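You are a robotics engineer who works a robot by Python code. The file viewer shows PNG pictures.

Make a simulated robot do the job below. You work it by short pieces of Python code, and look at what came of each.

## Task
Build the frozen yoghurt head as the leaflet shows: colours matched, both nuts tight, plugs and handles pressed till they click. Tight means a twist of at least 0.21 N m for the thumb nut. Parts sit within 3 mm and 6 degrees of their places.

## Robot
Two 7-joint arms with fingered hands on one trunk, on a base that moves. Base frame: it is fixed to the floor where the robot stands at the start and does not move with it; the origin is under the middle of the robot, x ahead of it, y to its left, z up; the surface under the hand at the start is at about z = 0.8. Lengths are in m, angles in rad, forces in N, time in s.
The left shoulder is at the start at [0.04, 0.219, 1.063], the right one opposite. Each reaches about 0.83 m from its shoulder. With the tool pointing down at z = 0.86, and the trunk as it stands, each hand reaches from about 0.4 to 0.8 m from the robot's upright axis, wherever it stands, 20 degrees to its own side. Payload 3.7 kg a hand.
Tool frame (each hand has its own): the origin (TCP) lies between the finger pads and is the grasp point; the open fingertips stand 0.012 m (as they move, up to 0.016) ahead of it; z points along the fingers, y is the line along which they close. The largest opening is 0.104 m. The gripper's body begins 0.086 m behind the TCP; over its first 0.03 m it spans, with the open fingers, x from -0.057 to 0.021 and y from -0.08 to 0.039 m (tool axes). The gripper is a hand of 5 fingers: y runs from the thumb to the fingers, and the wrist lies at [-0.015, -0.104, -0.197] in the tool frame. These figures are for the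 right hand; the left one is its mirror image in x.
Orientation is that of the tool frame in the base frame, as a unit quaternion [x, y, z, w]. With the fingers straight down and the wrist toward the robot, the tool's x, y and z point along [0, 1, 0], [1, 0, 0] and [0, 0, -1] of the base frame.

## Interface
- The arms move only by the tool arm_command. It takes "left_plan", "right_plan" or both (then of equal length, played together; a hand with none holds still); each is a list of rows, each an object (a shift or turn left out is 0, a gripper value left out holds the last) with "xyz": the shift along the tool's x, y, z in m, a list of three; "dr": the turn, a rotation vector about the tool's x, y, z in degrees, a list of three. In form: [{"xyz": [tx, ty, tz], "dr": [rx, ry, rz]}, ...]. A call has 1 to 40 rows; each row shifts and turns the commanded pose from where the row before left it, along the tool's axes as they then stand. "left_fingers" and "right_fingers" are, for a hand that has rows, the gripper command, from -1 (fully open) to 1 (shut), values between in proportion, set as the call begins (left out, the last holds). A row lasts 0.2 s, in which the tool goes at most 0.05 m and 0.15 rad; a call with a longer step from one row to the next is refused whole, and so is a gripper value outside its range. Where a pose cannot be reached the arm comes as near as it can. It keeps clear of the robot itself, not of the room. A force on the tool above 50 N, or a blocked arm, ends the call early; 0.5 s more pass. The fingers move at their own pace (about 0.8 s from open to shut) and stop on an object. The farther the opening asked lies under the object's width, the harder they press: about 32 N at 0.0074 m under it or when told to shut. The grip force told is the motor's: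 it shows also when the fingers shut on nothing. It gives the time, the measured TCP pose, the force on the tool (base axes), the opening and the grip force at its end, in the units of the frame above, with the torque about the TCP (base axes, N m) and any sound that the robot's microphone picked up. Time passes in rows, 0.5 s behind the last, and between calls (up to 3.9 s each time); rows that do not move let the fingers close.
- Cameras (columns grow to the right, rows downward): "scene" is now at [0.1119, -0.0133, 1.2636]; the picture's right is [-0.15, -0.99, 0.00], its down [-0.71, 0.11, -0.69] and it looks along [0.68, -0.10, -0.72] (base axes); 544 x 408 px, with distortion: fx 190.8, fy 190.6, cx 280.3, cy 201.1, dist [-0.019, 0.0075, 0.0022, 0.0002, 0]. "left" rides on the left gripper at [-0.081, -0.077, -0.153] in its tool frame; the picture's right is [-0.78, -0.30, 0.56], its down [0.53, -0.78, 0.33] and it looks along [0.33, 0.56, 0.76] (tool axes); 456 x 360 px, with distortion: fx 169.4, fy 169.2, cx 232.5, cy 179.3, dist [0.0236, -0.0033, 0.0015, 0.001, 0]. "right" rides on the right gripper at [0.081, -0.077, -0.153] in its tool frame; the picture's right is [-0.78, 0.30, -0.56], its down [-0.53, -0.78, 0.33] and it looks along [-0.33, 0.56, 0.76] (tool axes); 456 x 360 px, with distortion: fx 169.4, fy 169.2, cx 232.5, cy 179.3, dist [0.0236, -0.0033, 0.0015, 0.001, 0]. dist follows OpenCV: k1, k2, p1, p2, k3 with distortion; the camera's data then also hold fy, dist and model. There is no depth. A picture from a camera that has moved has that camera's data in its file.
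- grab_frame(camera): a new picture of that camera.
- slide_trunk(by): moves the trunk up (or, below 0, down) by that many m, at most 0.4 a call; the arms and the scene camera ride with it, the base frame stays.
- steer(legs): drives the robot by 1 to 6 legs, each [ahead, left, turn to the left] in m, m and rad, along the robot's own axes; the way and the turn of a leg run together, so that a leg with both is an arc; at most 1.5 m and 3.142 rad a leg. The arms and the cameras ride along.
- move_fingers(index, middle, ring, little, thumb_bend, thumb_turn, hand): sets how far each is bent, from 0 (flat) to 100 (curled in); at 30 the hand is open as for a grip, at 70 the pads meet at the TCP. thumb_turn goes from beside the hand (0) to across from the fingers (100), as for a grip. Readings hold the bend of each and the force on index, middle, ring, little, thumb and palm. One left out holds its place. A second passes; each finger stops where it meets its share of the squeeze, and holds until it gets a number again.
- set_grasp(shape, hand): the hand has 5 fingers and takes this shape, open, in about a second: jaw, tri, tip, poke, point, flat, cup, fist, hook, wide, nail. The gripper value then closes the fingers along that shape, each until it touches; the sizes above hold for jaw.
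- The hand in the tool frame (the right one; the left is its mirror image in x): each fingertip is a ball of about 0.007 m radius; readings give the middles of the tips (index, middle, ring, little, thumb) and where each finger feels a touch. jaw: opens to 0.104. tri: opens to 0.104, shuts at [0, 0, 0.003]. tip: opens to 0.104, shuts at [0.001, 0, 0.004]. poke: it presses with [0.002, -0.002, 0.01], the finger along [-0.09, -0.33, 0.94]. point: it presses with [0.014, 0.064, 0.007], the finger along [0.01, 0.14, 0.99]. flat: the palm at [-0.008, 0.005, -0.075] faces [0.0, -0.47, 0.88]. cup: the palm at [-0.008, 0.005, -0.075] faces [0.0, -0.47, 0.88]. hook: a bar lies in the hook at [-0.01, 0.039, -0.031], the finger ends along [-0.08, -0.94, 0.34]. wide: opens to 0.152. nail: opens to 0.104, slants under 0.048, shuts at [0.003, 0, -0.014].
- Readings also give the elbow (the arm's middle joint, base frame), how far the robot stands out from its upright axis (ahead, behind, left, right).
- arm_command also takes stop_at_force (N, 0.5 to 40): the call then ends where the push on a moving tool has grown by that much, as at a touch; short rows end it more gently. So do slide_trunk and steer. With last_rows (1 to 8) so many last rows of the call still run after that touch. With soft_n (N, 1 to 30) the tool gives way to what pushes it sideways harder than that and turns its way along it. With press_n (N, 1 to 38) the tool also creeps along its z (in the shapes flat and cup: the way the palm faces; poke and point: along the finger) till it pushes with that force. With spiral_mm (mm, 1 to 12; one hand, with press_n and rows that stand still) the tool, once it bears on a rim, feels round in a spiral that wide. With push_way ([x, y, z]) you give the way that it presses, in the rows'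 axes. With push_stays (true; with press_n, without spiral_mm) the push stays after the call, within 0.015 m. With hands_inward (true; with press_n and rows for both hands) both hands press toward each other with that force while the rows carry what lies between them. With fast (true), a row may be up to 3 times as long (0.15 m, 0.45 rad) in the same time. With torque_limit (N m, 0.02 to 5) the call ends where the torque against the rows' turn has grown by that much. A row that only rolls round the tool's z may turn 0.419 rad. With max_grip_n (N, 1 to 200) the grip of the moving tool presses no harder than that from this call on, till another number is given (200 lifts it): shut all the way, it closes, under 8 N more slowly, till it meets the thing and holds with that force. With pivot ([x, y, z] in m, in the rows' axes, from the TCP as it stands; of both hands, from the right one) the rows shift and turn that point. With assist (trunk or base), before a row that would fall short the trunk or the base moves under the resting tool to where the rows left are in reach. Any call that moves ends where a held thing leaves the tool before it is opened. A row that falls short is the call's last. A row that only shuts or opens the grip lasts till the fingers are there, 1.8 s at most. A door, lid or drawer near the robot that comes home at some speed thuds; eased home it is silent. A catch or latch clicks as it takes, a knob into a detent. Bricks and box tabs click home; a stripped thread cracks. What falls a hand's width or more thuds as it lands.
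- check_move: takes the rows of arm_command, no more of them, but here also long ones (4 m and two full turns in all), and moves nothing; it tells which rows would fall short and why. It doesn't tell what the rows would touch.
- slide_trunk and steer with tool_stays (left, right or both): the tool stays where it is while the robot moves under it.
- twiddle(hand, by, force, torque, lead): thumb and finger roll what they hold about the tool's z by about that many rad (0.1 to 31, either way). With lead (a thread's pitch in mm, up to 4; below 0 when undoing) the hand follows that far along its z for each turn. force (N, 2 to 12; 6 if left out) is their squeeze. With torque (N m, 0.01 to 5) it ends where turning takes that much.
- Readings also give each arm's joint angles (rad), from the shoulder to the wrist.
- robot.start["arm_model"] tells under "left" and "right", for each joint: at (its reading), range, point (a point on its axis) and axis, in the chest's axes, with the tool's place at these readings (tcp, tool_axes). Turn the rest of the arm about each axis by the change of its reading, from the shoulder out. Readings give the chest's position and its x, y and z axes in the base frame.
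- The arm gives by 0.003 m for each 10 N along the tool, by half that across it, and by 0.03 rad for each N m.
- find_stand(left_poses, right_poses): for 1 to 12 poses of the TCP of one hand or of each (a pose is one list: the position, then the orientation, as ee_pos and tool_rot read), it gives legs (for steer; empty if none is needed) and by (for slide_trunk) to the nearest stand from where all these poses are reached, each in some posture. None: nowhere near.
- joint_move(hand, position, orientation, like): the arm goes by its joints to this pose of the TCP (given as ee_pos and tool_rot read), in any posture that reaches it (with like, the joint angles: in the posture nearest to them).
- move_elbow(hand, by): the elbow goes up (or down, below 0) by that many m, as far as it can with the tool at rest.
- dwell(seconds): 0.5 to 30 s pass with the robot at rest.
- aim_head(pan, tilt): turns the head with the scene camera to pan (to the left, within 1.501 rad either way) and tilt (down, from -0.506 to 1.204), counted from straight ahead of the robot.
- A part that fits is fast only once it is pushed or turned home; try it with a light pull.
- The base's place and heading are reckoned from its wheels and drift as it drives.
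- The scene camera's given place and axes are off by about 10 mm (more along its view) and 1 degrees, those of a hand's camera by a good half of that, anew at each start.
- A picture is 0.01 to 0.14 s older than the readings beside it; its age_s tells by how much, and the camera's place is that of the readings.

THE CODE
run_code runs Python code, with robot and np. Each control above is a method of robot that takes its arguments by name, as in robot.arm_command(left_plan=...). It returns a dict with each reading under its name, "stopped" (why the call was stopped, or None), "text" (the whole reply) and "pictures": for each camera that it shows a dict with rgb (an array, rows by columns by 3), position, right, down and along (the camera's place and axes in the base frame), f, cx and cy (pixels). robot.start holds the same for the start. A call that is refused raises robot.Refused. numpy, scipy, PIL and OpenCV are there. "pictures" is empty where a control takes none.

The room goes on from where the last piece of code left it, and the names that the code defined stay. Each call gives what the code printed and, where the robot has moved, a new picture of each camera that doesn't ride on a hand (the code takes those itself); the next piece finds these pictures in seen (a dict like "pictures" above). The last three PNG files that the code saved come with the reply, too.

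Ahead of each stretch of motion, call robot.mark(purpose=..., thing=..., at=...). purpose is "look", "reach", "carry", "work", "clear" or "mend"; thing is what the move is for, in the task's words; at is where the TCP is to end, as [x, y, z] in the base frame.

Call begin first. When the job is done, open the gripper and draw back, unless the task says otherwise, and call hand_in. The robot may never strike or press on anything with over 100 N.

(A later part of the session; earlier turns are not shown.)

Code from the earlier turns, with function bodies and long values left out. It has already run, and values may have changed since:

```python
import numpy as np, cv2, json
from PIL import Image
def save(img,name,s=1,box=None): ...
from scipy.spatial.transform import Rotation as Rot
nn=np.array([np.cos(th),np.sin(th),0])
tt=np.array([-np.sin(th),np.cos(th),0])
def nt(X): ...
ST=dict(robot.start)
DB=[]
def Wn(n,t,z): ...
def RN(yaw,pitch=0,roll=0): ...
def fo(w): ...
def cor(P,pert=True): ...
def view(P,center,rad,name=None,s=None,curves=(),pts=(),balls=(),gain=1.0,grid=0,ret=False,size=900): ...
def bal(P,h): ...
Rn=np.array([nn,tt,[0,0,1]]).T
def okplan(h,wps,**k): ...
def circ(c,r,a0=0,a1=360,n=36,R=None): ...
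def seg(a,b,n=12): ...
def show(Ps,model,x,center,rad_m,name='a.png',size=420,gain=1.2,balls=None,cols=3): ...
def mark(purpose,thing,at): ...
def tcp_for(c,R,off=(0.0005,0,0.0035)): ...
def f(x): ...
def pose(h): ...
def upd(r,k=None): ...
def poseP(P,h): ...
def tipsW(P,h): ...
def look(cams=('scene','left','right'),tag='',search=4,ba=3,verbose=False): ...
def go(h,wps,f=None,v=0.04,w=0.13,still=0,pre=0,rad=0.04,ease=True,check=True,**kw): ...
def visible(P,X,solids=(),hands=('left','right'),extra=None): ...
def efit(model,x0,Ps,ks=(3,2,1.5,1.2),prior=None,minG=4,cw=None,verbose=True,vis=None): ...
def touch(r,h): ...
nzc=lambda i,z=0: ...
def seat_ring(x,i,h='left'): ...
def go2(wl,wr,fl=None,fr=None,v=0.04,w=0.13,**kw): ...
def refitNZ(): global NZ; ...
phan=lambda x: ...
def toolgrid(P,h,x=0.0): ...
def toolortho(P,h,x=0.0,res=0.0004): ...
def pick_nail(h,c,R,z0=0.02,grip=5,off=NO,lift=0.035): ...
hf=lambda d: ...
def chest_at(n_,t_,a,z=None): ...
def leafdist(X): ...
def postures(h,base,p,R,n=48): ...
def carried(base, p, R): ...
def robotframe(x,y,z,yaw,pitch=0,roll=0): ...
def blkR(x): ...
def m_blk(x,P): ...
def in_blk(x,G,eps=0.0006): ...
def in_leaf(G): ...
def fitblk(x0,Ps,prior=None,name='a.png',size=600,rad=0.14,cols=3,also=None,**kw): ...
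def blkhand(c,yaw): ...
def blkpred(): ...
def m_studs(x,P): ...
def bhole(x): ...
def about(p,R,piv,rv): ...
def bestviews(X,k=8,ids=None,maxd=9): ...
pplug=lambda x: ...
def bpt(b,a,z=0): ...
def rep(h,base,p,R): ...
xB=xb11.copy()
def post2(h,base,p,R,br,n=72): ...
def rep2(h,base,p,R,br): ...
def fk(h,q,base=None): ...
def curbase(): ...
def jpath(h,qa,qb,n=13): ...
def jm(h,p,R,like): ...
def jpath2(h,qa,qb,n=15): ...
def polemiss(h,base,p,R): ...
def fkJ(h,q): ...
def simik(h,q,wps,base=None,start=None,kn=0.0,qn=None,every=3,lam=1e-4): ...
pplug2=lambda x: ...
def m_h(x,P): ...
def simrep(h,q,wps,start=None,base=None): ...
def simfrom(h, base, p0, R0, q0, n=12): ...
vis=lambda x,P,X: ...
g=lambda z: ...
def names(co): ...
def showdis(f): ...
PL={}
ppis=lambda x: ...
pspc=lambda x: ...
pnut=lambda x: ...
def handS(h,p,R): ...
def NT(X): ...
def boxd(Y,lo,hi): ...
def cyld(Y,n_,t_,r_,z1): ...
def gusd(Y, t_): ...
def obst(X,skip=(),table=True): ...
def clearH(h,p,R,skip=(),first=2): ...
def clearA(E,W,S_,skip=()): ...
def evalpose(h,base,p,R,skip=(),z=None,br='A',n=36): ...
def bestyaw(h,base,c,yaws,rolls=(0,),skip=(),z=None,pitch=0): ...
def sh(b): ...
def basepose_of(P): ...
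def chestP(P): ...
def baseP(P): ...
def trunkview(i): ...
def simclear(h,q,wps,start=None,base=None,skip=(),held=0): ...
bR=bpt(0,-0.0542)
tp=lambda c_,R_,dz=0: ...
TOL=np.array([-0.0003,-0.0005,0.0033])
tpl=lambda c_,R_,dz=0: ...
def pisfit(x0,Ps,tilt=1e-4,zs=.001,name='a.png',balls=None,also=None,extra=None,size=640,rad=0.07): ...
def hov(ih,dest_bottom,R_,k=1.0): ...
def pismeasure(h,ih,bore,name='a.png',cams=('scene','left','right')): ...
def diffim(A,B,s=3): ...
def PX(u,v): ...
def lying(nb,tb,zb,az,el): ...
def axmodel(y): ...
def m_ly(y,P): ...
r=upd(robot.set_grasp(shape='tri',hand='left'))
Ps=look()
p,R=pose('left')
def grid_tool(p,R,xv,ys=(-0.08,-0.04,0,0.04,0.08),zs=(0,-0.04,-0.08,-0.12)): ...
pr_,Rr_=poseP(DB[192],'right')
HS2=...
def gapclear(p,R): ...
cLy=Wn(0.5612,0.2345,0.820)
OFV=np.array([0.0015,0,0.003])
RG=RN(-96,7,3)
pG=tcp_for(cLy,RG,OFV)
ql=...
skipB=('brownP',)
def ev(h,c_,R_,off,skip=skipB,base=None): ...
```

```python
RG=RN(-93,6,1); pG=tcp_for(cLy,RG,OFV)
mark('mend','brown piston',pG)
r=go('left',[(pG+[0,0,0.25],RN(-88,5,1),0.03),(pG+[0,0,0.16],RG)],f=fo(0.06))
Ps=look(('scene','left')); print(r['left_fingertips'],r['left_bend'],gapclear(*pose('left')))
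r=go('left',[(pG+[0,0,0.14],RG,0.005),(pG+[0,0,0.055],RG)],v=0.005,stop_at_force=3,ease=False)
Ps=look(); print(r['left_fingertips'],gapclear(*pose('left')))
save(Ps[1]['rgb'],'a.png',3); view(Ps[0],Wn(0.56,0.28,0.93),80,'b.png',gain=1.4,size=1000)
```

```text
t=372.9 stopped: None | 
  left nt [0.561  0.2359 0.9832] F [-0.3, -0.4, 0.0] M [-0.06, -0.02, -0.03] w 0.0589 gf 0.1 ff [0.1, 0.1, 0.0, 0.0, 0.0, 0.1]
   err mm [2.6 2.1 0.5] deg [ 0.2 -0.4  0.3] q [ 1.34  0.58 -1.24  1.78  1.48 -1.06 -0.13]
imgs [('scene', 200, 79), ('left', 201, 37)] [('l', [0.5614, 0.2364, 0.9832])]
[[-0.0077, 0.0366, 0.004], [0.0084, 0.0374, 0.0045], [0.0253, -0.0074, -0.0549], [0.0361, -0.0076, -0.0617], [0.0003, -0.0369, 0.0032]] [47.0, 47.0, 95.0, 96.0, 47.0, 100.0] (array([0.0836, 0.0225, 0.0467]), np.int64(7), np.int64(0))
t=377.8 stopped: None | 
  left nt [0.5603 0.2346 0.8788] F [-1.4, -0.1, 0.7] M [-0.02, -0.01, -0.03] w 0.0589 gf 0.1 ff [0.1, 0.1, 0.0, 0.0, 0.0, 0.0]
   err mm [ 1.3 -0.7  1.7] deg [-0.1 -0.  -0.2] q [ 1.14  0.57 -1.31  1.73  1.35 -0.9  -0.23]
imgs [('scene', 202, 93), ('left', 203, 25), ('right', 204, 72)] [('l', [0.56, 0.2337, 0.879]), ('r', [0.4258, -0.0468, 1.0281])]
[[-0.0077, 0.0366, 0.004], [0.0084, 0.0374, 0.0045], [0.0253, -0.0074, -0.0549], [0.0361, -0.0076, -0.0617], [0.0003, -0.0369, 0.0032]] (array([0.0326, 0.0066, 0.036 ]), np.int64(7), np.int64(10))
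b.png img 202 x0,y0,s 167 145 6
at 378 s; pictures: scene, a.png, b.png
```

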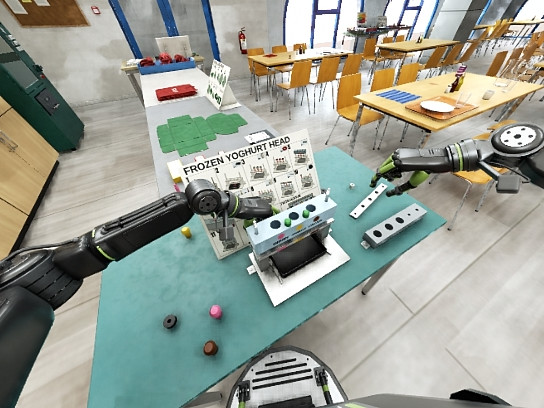

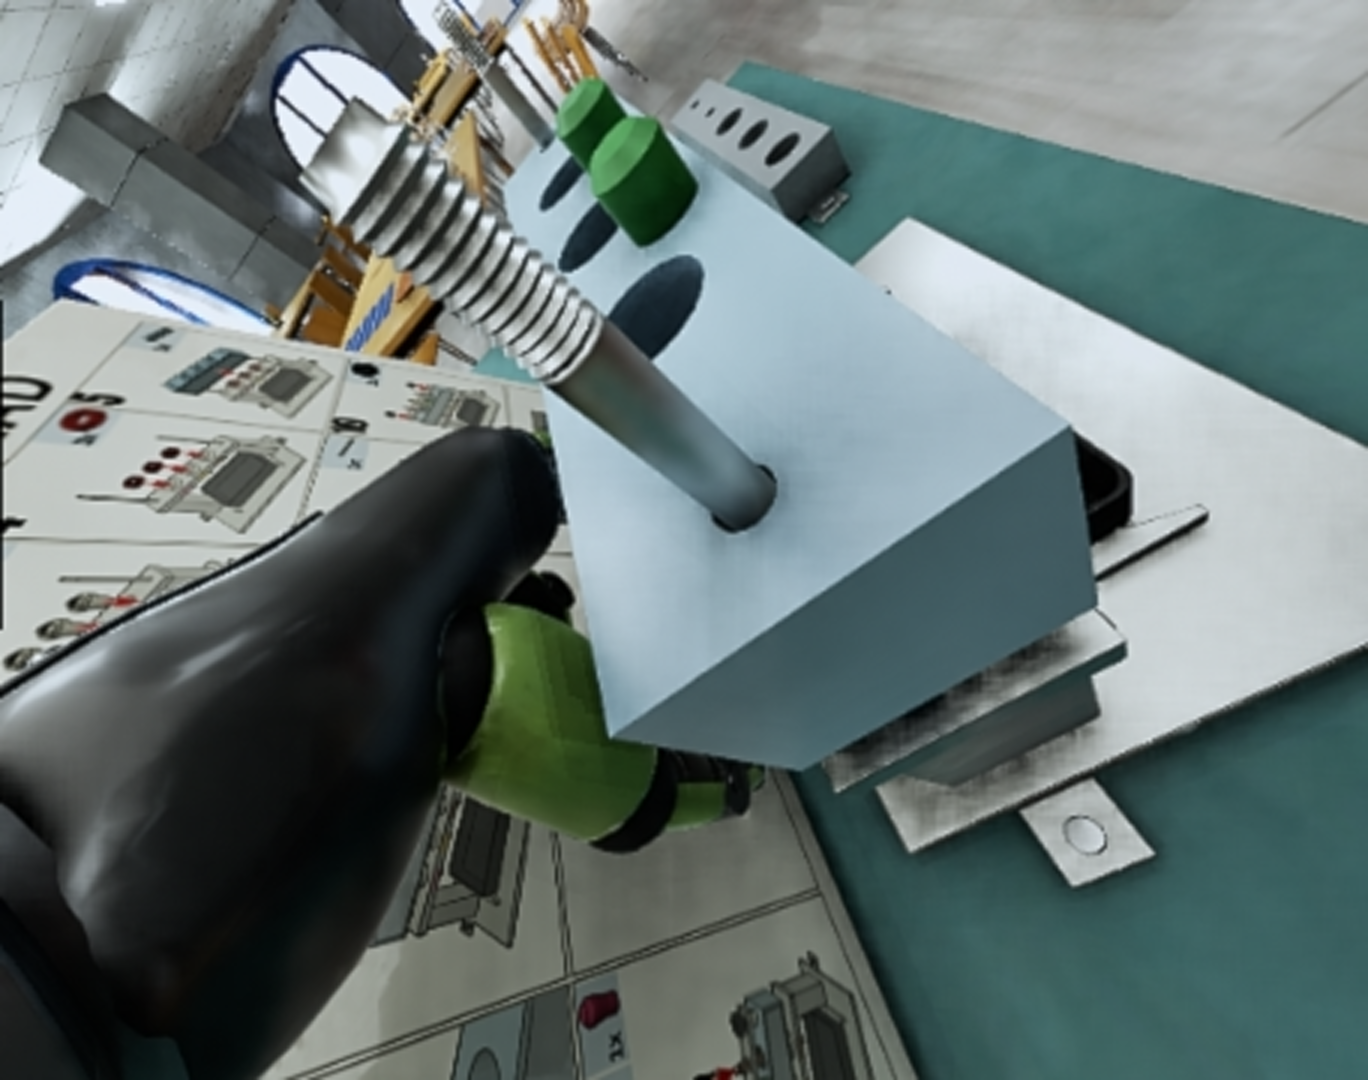

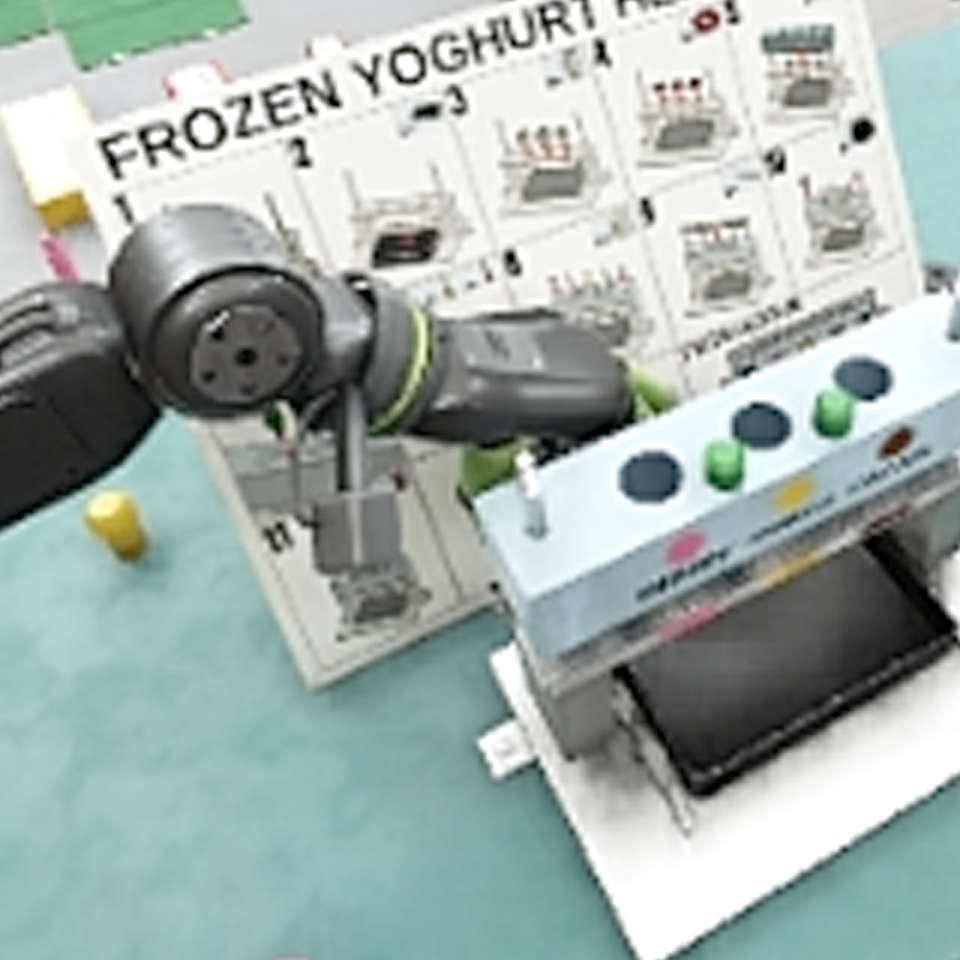

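```python
RG=RN(-93,6,2.5); Vc=np.array([0.0004,0.037,0.0042]); pG=Wn(0.561,0.198,0.8222)-RG@Vc; print(nt(pG),gapclear(pG,RG),'thumb',nt(pG+RG@np.array([0.0003,-0.0369,0.0032])))
r=go('left',[(pG+[0,0,0.04],RG,0.005),(pG,RG)],v=0.005,stop_at_force=2.5,ease=False); print(touch(r,'left'))
Ps=look(('scene','left')); print(gapclear(*pose('left')),[np.round(nt(X),4) for X in tipsW(Ps[1],'left')[[0,1,4]]])
save(Ps[1]['rgb'],'a.png',3)
```

```text
[0.5624 0.2352 0.8225] (array([0.0036, 0.0069, 0.0363]), np.int64(7), np.int64(10)) thumb [0.5647 0.2715 0.8155]
t=381.0 stopped: stopped in row 12 (left hand): the force on the tool changed by as much as was asked; the commanded pose now lies on the row's line, as far along as the tool got | 
  left nt [0.5612 0.237  0.8238] F [-0.1, -0.7, 1.0] M [-0.02, -0.01, 0.0] w 0.0596 gf 0.1 ff [0.0, 0.6, 0.0, 0.0, 0.0, 0.1]
   err mm [-1.2  1.8  1.3] deg [-0.   0.4  0.1] q [ 1.07  0.57 -1.37  1.68  1.29 -0.79 -0.26]
['left_touch: [-, [0.0042, 0.0371, 0.0121], -, -, -]']
imgs [('scene', 205, 103), ('left', 206, 0)] [('l', [0.56, 0.2367, 0.824])]
(array([0.006 , 0.0052, 0.0346]), np.int64(7), np.int64(10)) [array([0.5495, 0.2   , 0.8239]), array([0.5655, 0.1984, 0.8241]), array([0.5612, 0.2727, 0.8172])]
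at 381 s; pictures: scene, a.png
```

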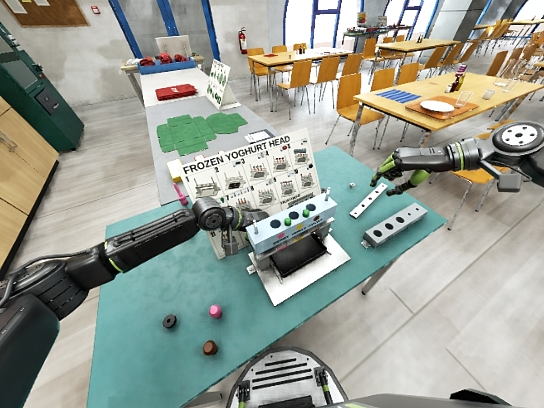

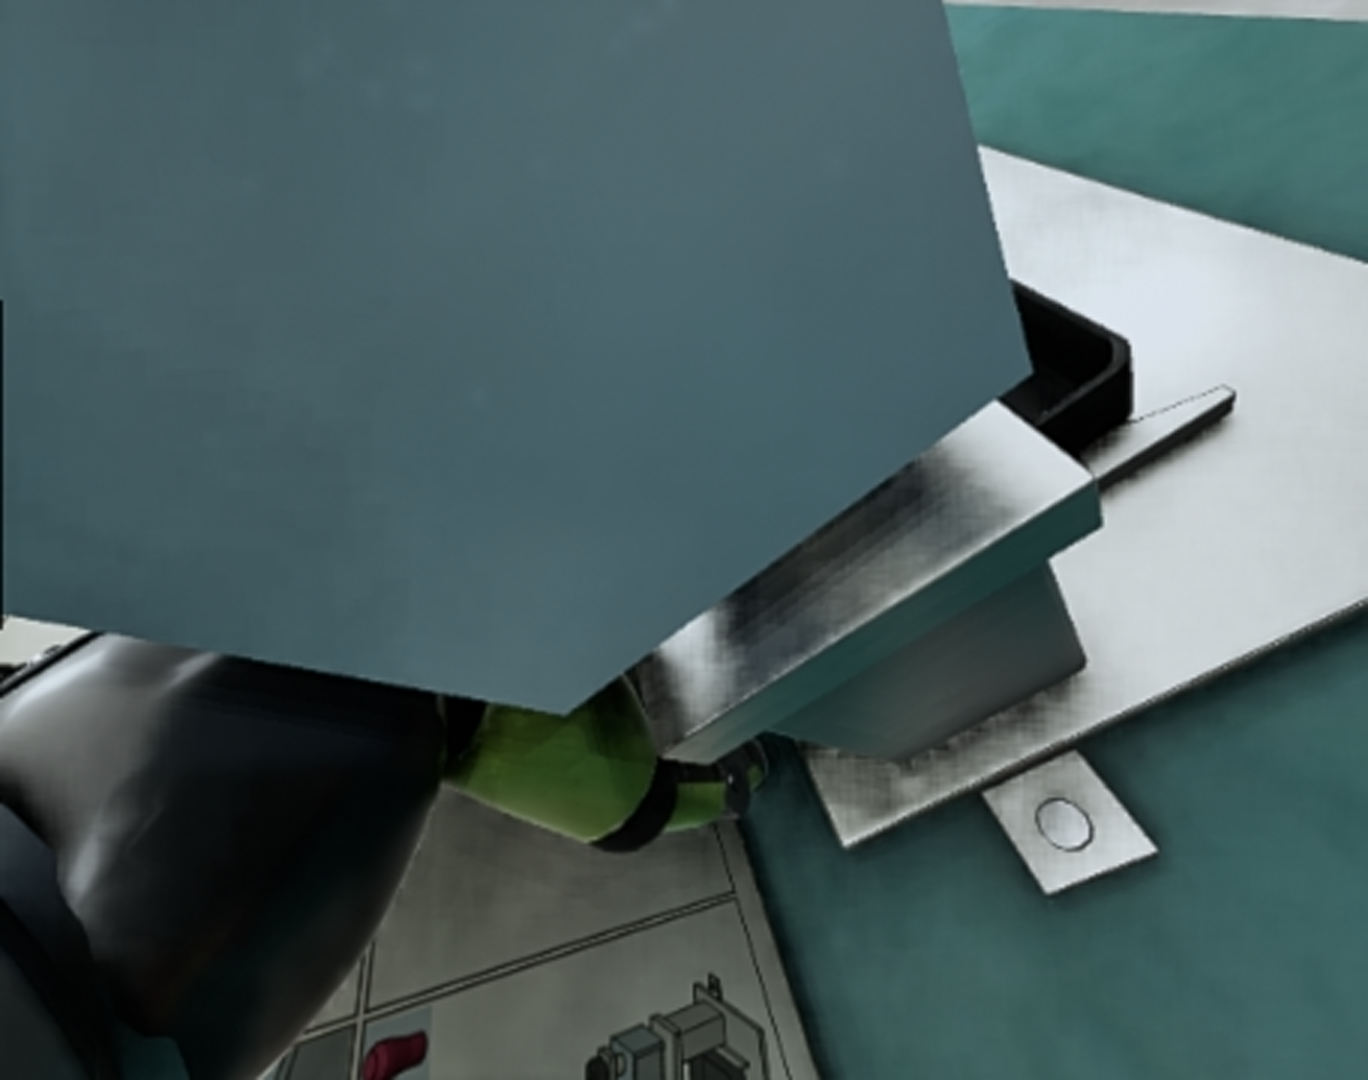

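```python
p,R=pose('left')
r=go('left',[(p+Rn@np.array([0.0015,-0.001,-0.0005]),R)],f=1,still=6,max_grip_n=5,ease=False); print(r['left_fingertips'],touch(r,'left'))
```

```text
t=382.8 stopped: None | 
  left nt [0.5614 0.2364 0.8238] F [0.7, -0.9, 1.2] M [0.01, 0.01, 0.0] w 0.0421 gf 5.2 ff [2.9, 2.6, 0.0, 0.0, 5.0, 0.1]
   err mm [-0.2  1.3  0.5] deg [ 0.1 -0.1 -0.1] q [ 1.07  0.56 -1.37  1.68  1.28 -0.79 -0.26]
[[-0.0099, 0.026, 0.0043], [0.0092, 0.0277, 0.0036], [0.0248, -0.0069, -0.061], [0.0355, -0.008, -0.0673], [-0.0004, -0.03, 0.0028]] ['left_touch: [[-0.0077, 0.0211, 0.0041], [0.0066, 0.0241, 0.0083], -, -, [-0.001, -0.0247, 0.0041]]']
at 383 s; pictures: scene
```

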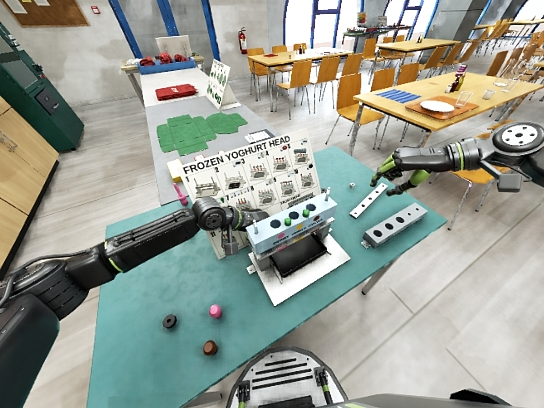

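```python
p,R=pose('left')
mark('mend','brown piston',Wn(0.64,0.60,0.824))
r=go('left',[(p+Rn@np.array([-0.0003,0.02,0.001]),R,0.005),(p+Rn@np.array([-0.004,0.125,0.0015]),R)],v=0.005,stop_at_force=3.5,ease=False); print(r['left_fingertips'],touch(r,'left'))
Ps=look(('scene','left')); p,R=pose('left')
Image.fromarray(np.hstack([cv2.resize(view(P,p,45 if P['cam']=='scene' else 70,ret=True,gain=1.5),(900,900)) for P in Ps])).save('a.png')
```

```text
t=388.5 stopped: None | 
  left nt [0.5563 0.3612 0.8252] F [1.2, -1.2, 3.0] M [-0.09, -0.01, 0.15] w 0.041 gf 5.4 ff [3.7, 6.6, 0.0, 0.1, 4.8, 0.0]
   err mm [-1.2 -0.1 -0.1] deg [-0.2  0.   0.2] q [ 0.97  0.94 -1.32  1.92  1.44 -0.74 -0.46]
[[-0.0099, 0.026, 0.0043], [0.0092, 0.0277, 0.0036], [0.0253, -0.0048, -0.0645], [0.0371, -0.006, -0.0687], [-0.0014, -0.0306, 0.0027]] ['left_touch: [[-0.0066, 0.0216, 0.0041], [0.0049, 0.0244, 0.0107], -, -, [-0.0007, -0.0249, 0.005]]']
imgs [('scene', 207, 116), ('left', 208, 68)] [('l', [0.5567, 0.3605, 0.8255])]
at 389 s; pictures: scene, a.png
```

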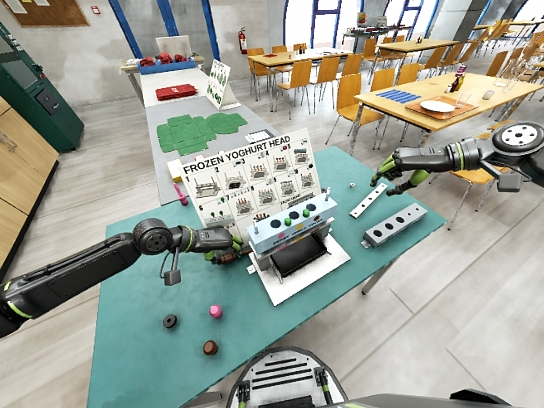

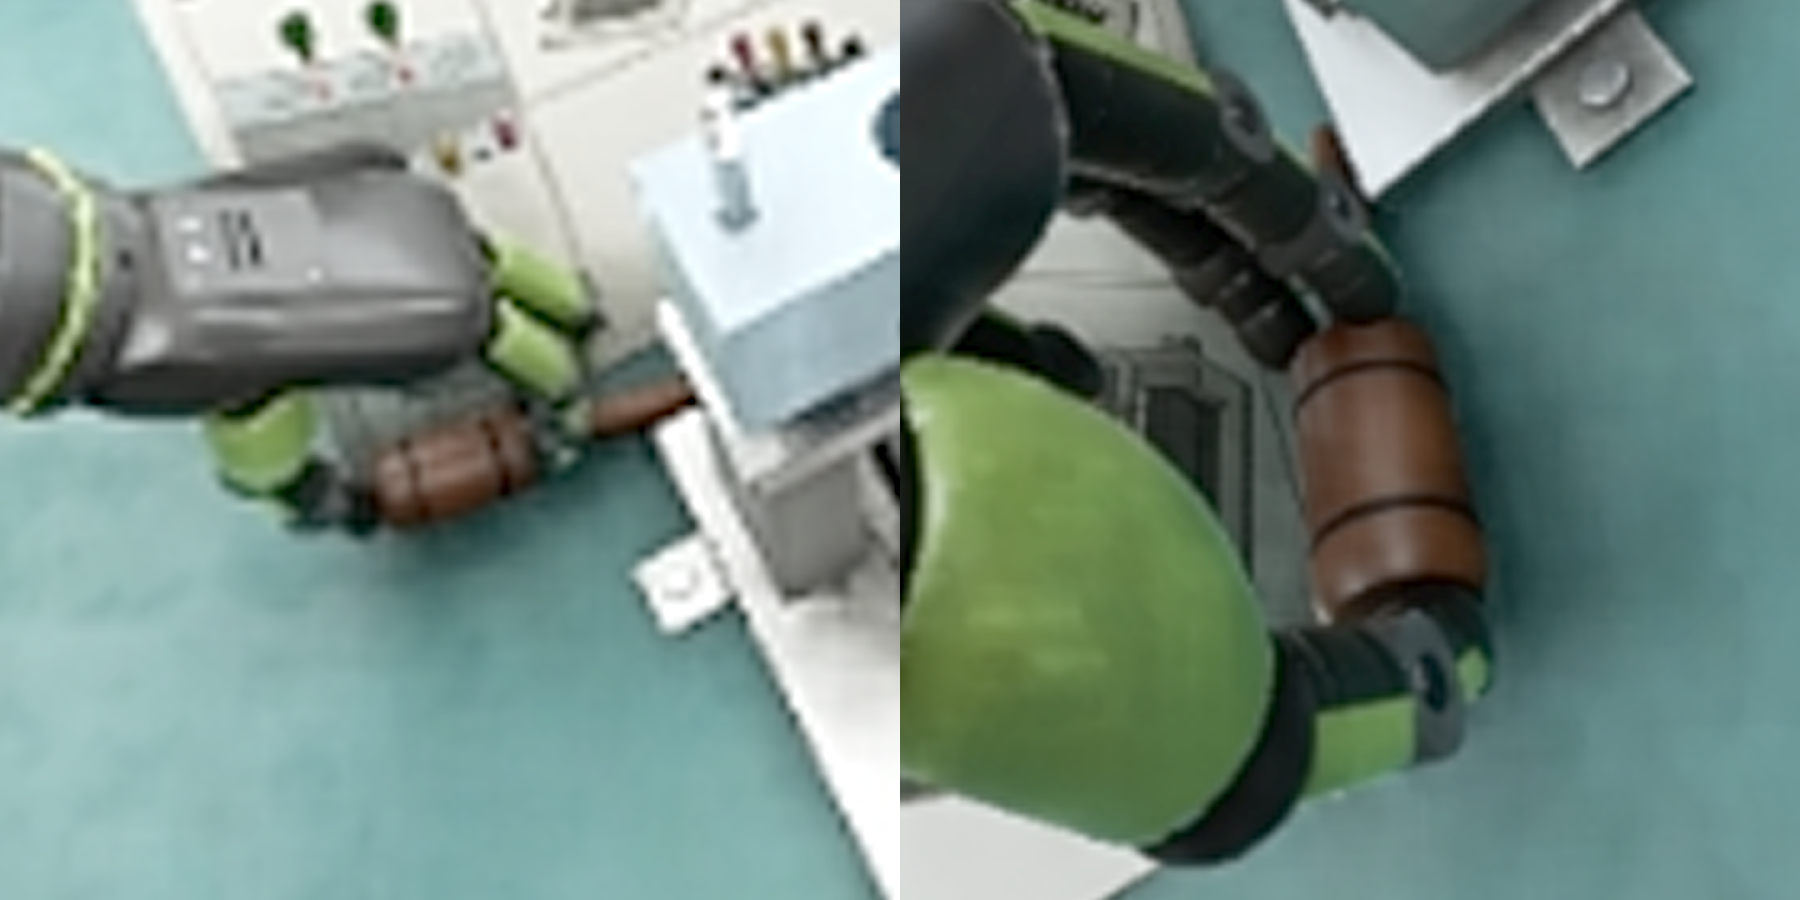

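```python
def lyfit(y0,Ps,prior=(.004,.004,.003,.1,.1),name='a.png',size=800,ks=(4,3,2,1.5,1.2)):
    vis=lambda x,P,X:visible(P,X,extra=lambda G:in_blk(xB,G)|(boxd(NT(G),(0.36,0.035,0.79),(0.547,0.30,0.808))<1e-6)|(boxd(NT(G),(0.47,0.04,0.79),(0.528,0.292,0.90))<1e-6))
    y=efit(m_ly,y0,Ps,prior=list(prior),vis=vis,ks=ks)
    if name: show(Ps,m_ly,y,Wn(*(axmodel(y)[0]-axmodel(y)[1]*0.055)),0.075,name,size=size,gain=1.6)
    print('tip',axmodel(y)[0]); return y
p,R=pose('left'); b0=nt(p+R@np.array([-0.001,-0.024,0.007]))
yl=lyfit(np.r_[b0,-np.pi/2,-0.08],Ps)
```

```text
Traceback (most recent call last):
  File "code167", line 3, in lyfit
    y=efit(m_ly,y0,Ps,prior=list(prior),vis=vis,ks=ks)
  File "code167", line 2, in <lambda>
    vis=lambda x,P,X:visible(P,X,extra=lambda G:in_blk(xB,G)|(boxd(NT(G),(0.36,0.035,0.79),(0.547,0.30,0.808))<1e-6)|(boxd(NT(G),(0.47,0.04,0.79),(0.528,0.292,0.90))<1e-6))
                     ~~~~~~~^^^^^^^^^^^^^^^^^^^^^^^^^^^^^^^^^^^^^^^^^^^^^^^^^^^^^^^^^^^^^^^^^^^^^^^^^^^^^^^^^^^^^^^^^^^^^^^^^^^^^^^^^^^^^^^^^^^^^^^^^^^^^^^^^^^^^^^^^^^^^^^^
  File "code167", line 2, in <lambda>
    vis=lambda x,P,X:visible(P,X,extra=lambda G:in_blk(xB,G)|(boxd(NT(G),(0.36,0.035,0.79),(0.547,0.30,0.808))<1e-6)|(boxd(NT(G),(0.47,0.04,0.79),(0.528,0.292,0.90))<1e-6))
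                                                              ~~~~^^^^^^^^^^^^^^^^^^^^^^^^^^^^^^^^^^^^^^^^^^^^
  File "code144", line 8, in boxd
    def boxd(Y,lo,hi): return np.linalg.norm(np.maximum(0,np.maximum(np.array(lo)-Y,Y-np.array(hi))),axis=1)
                                                                     ~~~~~~~~~~~~^~
ValueError: operands could not be broadcast together with shapes (3,) (74,275)
at 389 s; pictures: none, as the robot has not moved
```

```python
def in_stand(G):
    n_,t_,z_=G@nn,G@tt,G[...,2]
    return in_blk(xB,G)|((n_>0.36)&(n_<0.547)&(t_>0.035)&(t_<0.30)&(z_<0.808))|((n_>0.47)&(n_<0.528)&(t_>0.04)&(t_<0.292)&(z_<0.90))
def lyfit(y0,Ps,prior=(.004,.004,.003,.1,.1),name='a.png',size=800,ks=(4,3,2,1.5,1.2),also=None):
    vis=lambda x,P,X:visible(P,X,extra=in_stand)
    y=efit(m_ly,y0,Ps,prior=list(prior),vis=vis,ks=ks)
    if name: show(Ps,(lambda x,P:m_ly(x,P)+also(P)) if also else m_ly,y,Wn(*(axmodel(y)[0]-axmodel(y)[1]*0.055)),0.075,name,size=size,gain=1.6)
    print('tip',axmodel(y)[0]); return y
yl=lyfit(np.r_[b0,-np.pi/2,-0.08],Ps)
```

```text
fit [ 0.5588  0.3833  0.8178 -1.6139 -0.1016] sd [ 1.   0.9  1.6 10.9 14.6] res [(207, 0.43, 46), (208, 0.23, 38)]
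tip [0.5543 0.2783 0.8071]
at 389 s; pictures: a.png
```

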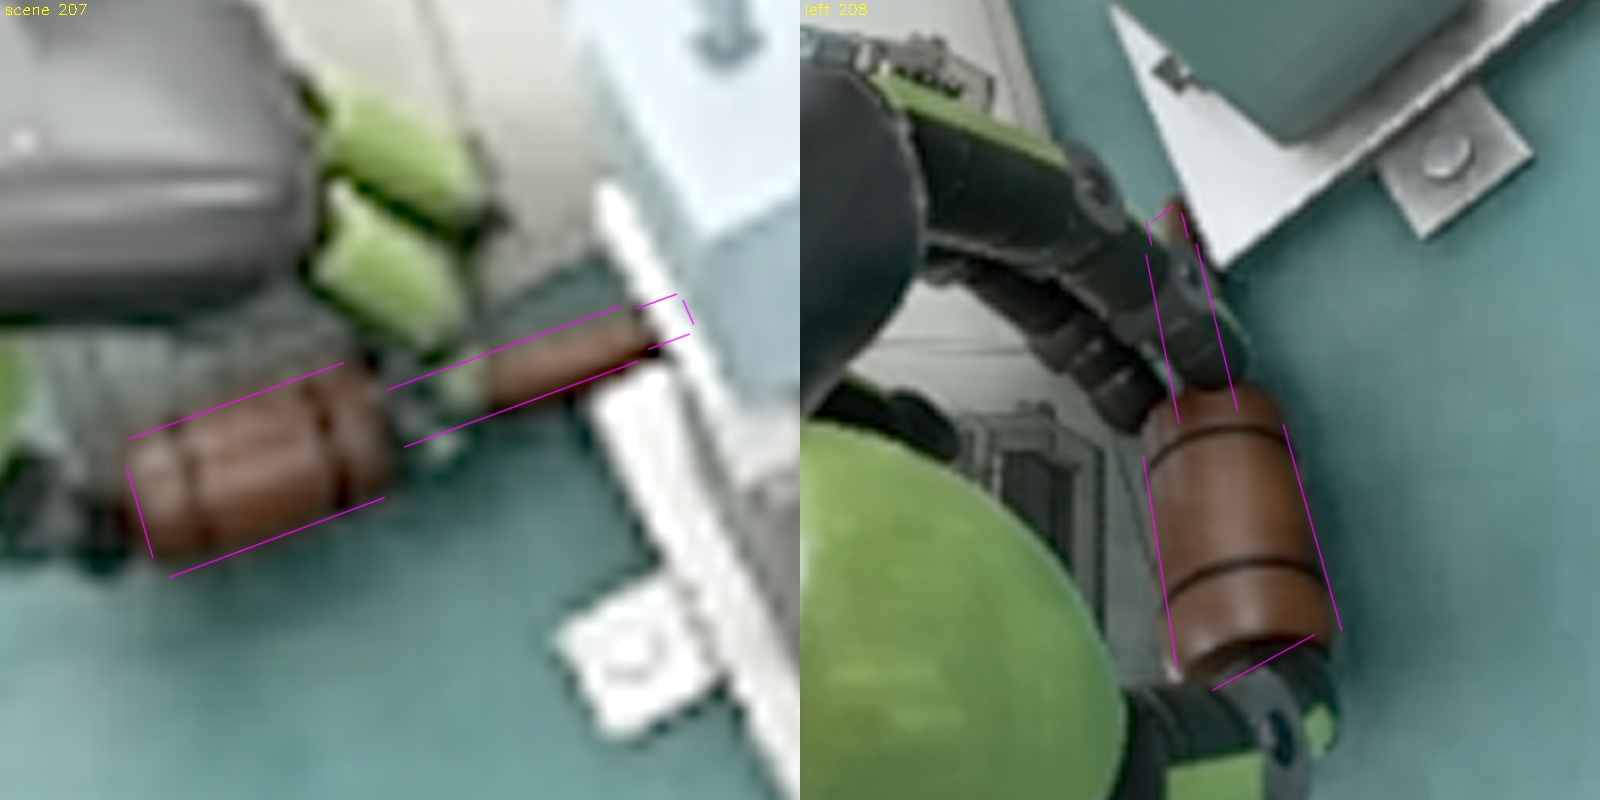

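```python
p,R=pose('left'); RD=RN(-115,6,2.5); z_=p[2]+0.0012
r=go('left',[(Wn(0.556,0.39,z_),R,0.01),(Wn(0.556,0.53,z_),RN(-98,6,2.5),0.045),(Wn(0.645,0.60,z_),RD)],v=0.012); print(r['left_fingertips'],touch(r,'left'))
Ps=look(('scene','left')); p,R=pose('left'); b0=nt(p+R@np.array([-0.001,-0.024,0.007]))
yl=lyfit(np.r_[b0,np.radians(-115),-0.1],Ps)
```

```text
t=394.3 stopped: None | 
  left nt [0.6452 0.6003 0.8264] F [0.9, 0.3, 0.2] M [-0.02, -0.01, 0.0] w 0.0414 gf 5.8 ff [2.6, 1.9, 0.0, 0.0, 4.6, 0.1]
   err mm [ 0.5  0.5 -0.5] deg [0.4 0.1 0.1] q [ 0.94  1.18 -1.18  1.31  2.17 -1.35 -1.74]
[[-0.0099, 0.026, 0.0043], [0.0092, 0.0277, 0.0036], [0.0253, -0.0048, -0.0645], [0.0371, -0.006, -0.0687], [-0.0001, -0.0316, 0.0035]] ['left_touch: [[-0.0069, 0.0209, 0.004], [0.0078, 0.0224, 0.004], -, -, [-0.0013, -0.0254, 0.0051]]']
imgs [('scene', 209, 127), ('left', 210, 0)] [('l', [0.645, 0.6001, 0.827])]
fit [ 0.656   0.6159  0.8173 -2.0677 -0.1022] sd [ 1.1  0.7  1.6 11.7 17.6] res [(209, 0.39, 53), (210, 0.26, 46)]
tip [0.6059 0.5235 0.8065]
at 394 s; pictures: scene, a.png
```

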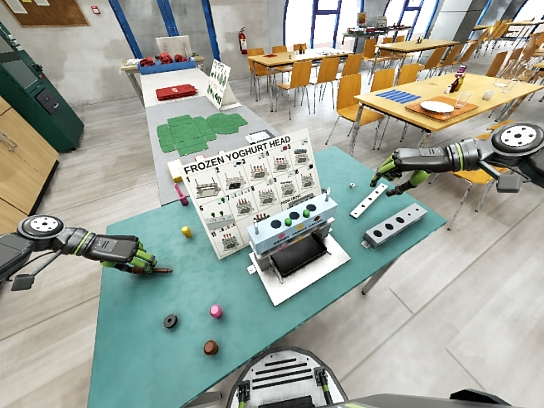

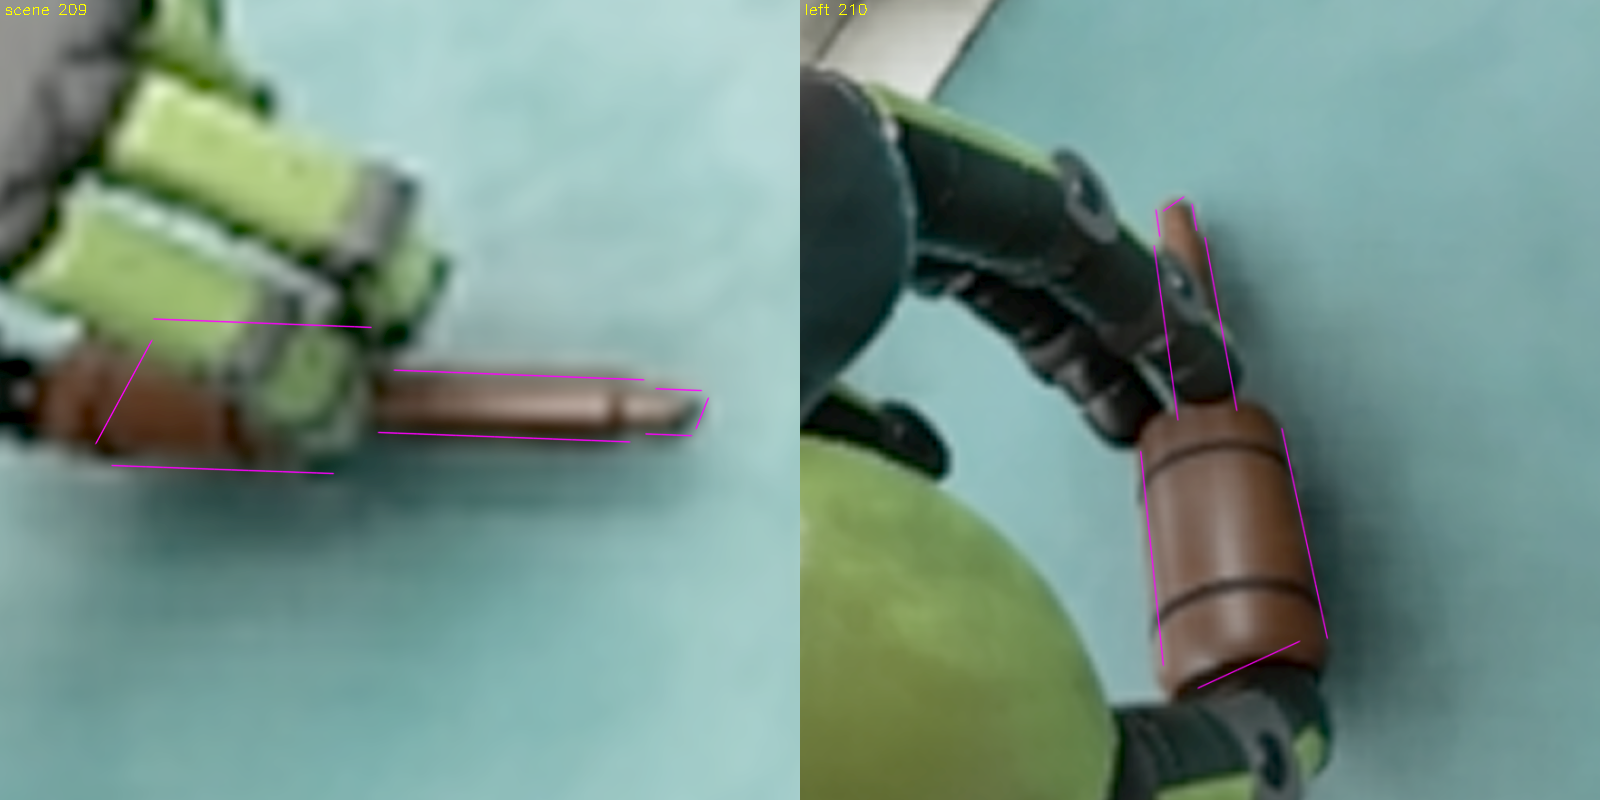

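```python
p,R=pose('left')
r=go('left',[(p+[0,0,-0.003],RN(-115,11,2.5))],v=0.001,w=0.03,ease=False,stop_at_force=3)
p,R=pose('left')
r=go('left',[],f=fo(0.054),still=3)
r=go('left',[(p+[0,0,0.022],R)],v=0.006)
Ps=look(('scene','left'))
yl=lyfit(np.r_[0.657,0.620,0.8145,np.radians(-118),0],Ps,prior=(.004,.004,.0005,.1,.01))
r=upd(robot.dwell(seconds=0.5)); Ps=look(('scene','left')); yl=lyfit(yl,Ps,prior=(.004,.004,.0005,.1,.01))
```

```text
t=395.4 stopped: None | 
  left nt [0.6455 0.6008 0.8248] F [0.1, -0.1, -0.5] M [0.03, -0.04, -0.01] w 0.0415 gf 4.6 ff [2.7, 1.9, 0.1, 0.0, 4.6, 0.1]
   err mm [1.  1.4 1.6] deg [ 0.2 -0.   0.1] q [ 0.91  1.15 -1.15  1.22  2.25 -1.39 -1.83]
t=396.8 stopped: None | 
  left nt [0.6459 0.6013 0.8253] F [-0.5, 0.0, 0.3] M [-0.02, -0.01, 0.0] w 0.0539 gf 0.0 ff [0.1, 0.0, 0.0, 0.0, 0.0, 0.0]
t=398.1 stopped: None | 
  left nt [0.6461 0.5998 0.8456] F [0.0, 0.7, -0.4] M [0.02, 0.01, -0.01] w 0.0538 gf 0.0 ff [0.0, 0.1, 0.0, 0.0, 0.0, 0.0]
   err mm [ 1.3 -1.9 -2.3] deg [ 0.2 -0.2  0.1] q [ 0.94  1.18 -1.13  1.26  2.24 -1.41 -1.78]
imgs [('scene', 211, 126), ('left', 212, 0)] [('l', [0.6458, 0.5997, 0.8459])]
fit [ 0.6556  0.6186  0.8146 -2.0503  0.0041] sd [0.4 0.6 0.4 5.7 6.9] res [(211, 0.26, 64), (212, 0.17, 62)]
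tip [0.6068 0.5248 0.8151]
imgs [('scene', 213, 127), ('left', 214, 0)] [('l', [0.6458, 0.5995, 0.8458])]
fit [ 0.6552  0.6186  0.8147 -2.0508  0.0044] sd [0.4 0.6 0.4 5.7 6.7] res [(213, 0.24, 64), (214, 0.19, 61)]
tip [0.6064 0.5248 0.8152]
at 399 s; pictures: scene, a.png
```

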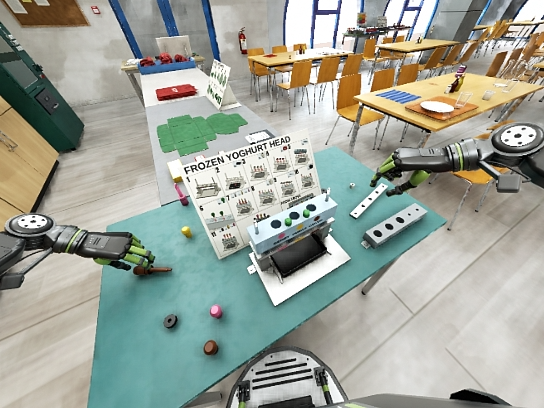

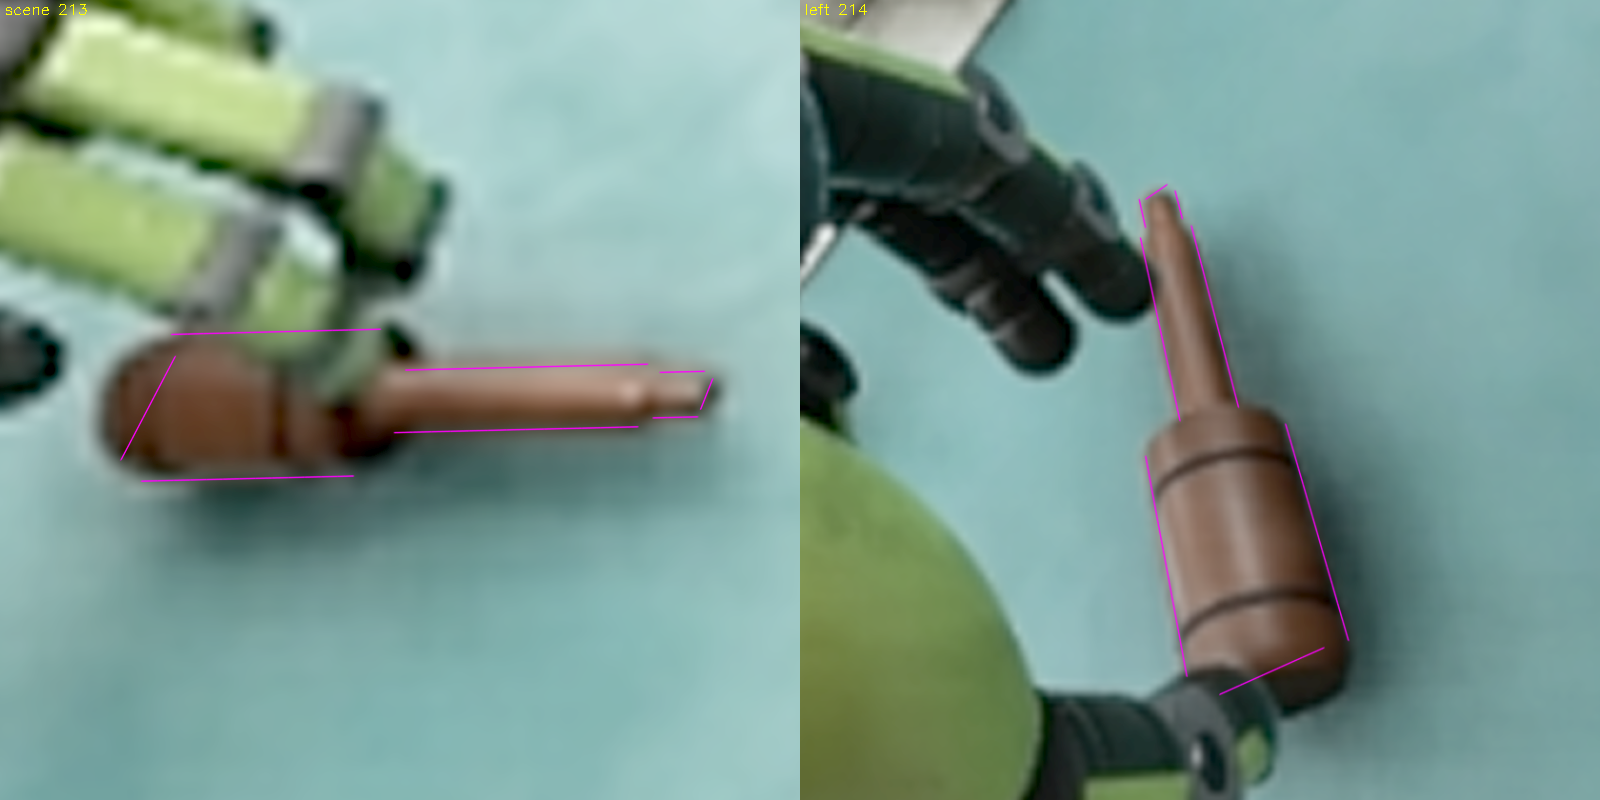

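```python
axl=axmodel(yl)[1]; yawp=np.degrees(yl[3])+90; RQ=RN(yawp,0,45); OV=np.array([-0.0002,0,0.0038])
cQ=Wn(*(yl[:3]+axl*0.0315))+[0,0,0.0013]; pQ=tcp_for(cQ,RQ,OV); print(yawp,nt(cQ),RQ.T@Rn@axl)
p,R=pose('left')
wq=[(p+[0,0,0.035],R,0.02),(pQ+[0,0,0.075],RN(-65,3,20),0.02),(pQ+[0,0,0.04],RQ)]
ql=simclear('left',ST['left_joint angles'],wq,skip=skipB)
ql=simclear('left',ql,[(pQ,RQ)],start=(pQ+[0,0,0.04],RQ),skip=skipB)
RU=RN(-25,0,-45); RI=RN(-15,0,-45)
w2=[(pQ+[0,0,0.04],RQ,0.02),(Wn(0.62,0.54,0.90),RN(-27,0,0),0.03),(Wn(0.58,0.46,0.93),RU)]
ql=simclear('left',ql,w2,start=(pQ,RQ),skip=skipB)
w3=[(Wn(0.55,0.40,1.03),RU,0.05),(Wn(0.52,0.28,1.08),RN(-20,0,-45),0.05),(bR+[0,0,0.09],RI,0.03),(bR+[0,0,0.02],RI)]
ql=simclear('left',ql,w3,start=w2[-1],skip=skipB)
print(okplan('left',wq))
```

```text
-27.50132933231764 [0.6407 0.5906 0.8161] [-0.704   0.     -0.7102]
  j2max 1.56 err 0.000 marg j4 0.24 hand table 0.051 arm pinkH 0.139 end [0.8, 1.1, -1.28, 2.21, 0.1, -1.62, 0.73]
  j2max 1.10 err 0.000 marg j4 0.30 hand table 0.023 arm pinkH 0.106 end [0.74, 1.06, -1.33, 2.12, 0.01, -1.56, 0.79]
  j2max 1.45 err 0.000 marg j4 0.26 hand table 0.023 arm pinkH 0.106 end [0.71, 1.44, -1.02, 2.09, 1.73, -0.42, 0.55]
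  j2max 1.44 err 0.000 marg j4 0.18 hand blk 0.015 arm studL 0.058 end [1.12, 0.28, -1.27, 1.95, 0.47, -1.24, 1.94]
every row is in reach
at 399 s; pictures: scene
```

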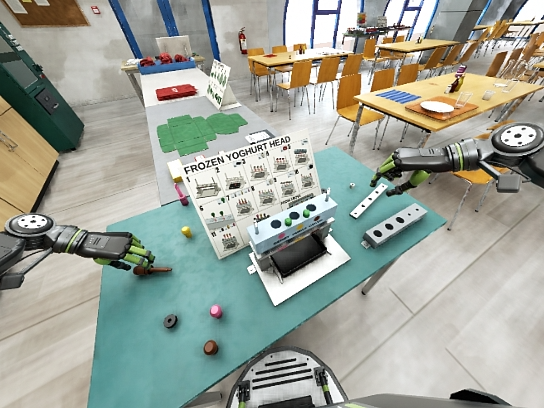

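```python
for mid,Rm in [(Wn(0.69,0.56,0.90),RN(-65,3,20)),(Wn(0.68,0.56,0.89),RN(-55,0,5)),(Wn(0.70,0.55,0.90),RN(-60,0,10)),(Wn(0.67,0.54,0.89),RN(-50,0,0))]:
    wq=[(p+Rn@np.array([0.01,-0.005,0.025]),RN(-105,8,2),0.02),(mid,Rm,0.03),(pQ+[0,0,0.04],RQ)]
    ql=simclear('left',ST['left_joint angles'],wq,skip=skipB)
for a_,b_ in [(Wn(0.65,0.53,0.88),Wn(0.62,0.44,0.92)),(Wn(0.64,0.50,0.89),Wn(0.56,0.40,0.93))]:
    w2=[(pQ+[0,0,0.035],RQ,0.02),(a_,RN(-27,0,0),0.03),(b_,RU)]
    q2=simclear('left',[0.74,1.06,-1.33,2.12,0.01,-1.56,0.79],w2,start=(pQ,RQ),skip=skipB)
    w3=[(Wn(0.56,0.37,1.04),RU,0.05),(Wn(0.52,0.26,1.08),RN(-20,0,-45),0.05),(bR+[0,0,0.09],RI,0.03),(bR+[0,0,0.02],RI)]
    q2=simclear('left',q2,w3,start=w2[-1],skip=skipB)
```

```text
j2max 1.42 err 0.000 marg j4 0.29 hand table 0.051 arm pinkH 0.139 end [0.82, 1.1, -1.31, 2.21, 0.11, -1.62, 0.74]
  j2max 1.37 err 0.000 marg j4 0.30 hand table 0.051 arm pinkH 0.139 end [0.91, 1.11, -1.41, 2.21, 0.12, -1.61, 0.78]
  j2max 1.32 err 0.000 marg j4 0.30 hand table 0.051 arm pinkH 0.139 end [0.9, 1.11, -1.41, 2.21, 0.12, -1.61, 0.78]
  j2max 1.35 err 0.000 marg j4 0.30 hand table 0.051 arm pinkH 0.139 end [0.94, 1.11, -1.45, 2.21, 0.13, -1.61, 0.8]
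  j2max 1.30 err 0.000 marg j4 0.31 hand table 0.023 arm pinkH 0.106 end [0.71, 1.28, -0.96, 1.93, 1.69, -0.52, 0.54]
  j2max 1.29 err 0.000 marg j4 0.23 hand blk 0.015 arm studL 0.058 end [1.12, 0.27, -1.27, 1.95, 0.47, -1.24, 1.93]
  j2max 1.27 err 0.000 marg j4 0.30 hand table 0.023 arm pinkH 0.106 end [0.65, 1.27, -0.93, 2.17, 1.23, -0.54, 1.02]
  j2max 1.27 err 0.000 marg j4 0.23 hand blk 0.015 arm studL 0.057 end [1.08, 0.26, -1.23, 1.95, 0.46, -1.26, 1.9]
at 399 s; pictures: none, as the robot has not moved
```

```python
mark('mend','brown piston',pQ)
wq=[(p+Rn@np.array([0.01,-0.005,0.025]),RN(-105,8,2),0.02),(Wn(0.69,0.555,0.895),RN(-58,0,8),0.03),(pQ+[0,0,0.03],RQ)]
r=go('left',wq,f=fo(0.044)); print(r['left_fingertips'])
Ps=look(('scene','left'))
tipc=lambda P,h='left':[circ(X,0.007,R=np.c_[cor(P)['right'],cor(P)['down'],cor(P)['along']]) for X in tipsW(P,h)[[0,1,4]]]
yl=lyfit(yl,Ps,prior=(.004,.004,.0005,.1,.01),also=tipc)
```

```text
t=402.2 stopped: None | 
  left nt [0.6387 0.5878 0.8487] F [-0.1, -0.6, 0.2] M [0.02, 0.01, -0.04] w 0.0436 gf 0.1 ff [0.0, 0.0, 0.0, 0.1, 0.0, 0.1]
   err mm [-1.6 -1.2 -0.5] deg [-0.  -0.1 -0.3] q [ 0.9   1.12 -1.43  2.22  0.11 -1.61  0.8 ]
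[[-0.0087, 0.0289, 0.0043], [0.009, 0.0291, 0.0042], [0.0254, -0.0074, -0.0549], [0.0365, -0.0078, -0.0618], [-0.0001, -0.0296, 0.0028]]
imgs [('scene', 215, 125), ('left', 216, 0)] [('l', [0.6388, 0.5878, 0.8497])]
fit [ 0.6565  0.6177  0.815  -2.0617  0.0113] sd [0.6 0.7 0.4 6.7 7. ] res [(215, 0.22, 32), (216, 0.26, 71)]
tip [0.6067 0.5245 0.8161]
at 402 s; pictures: scene, a.png
```

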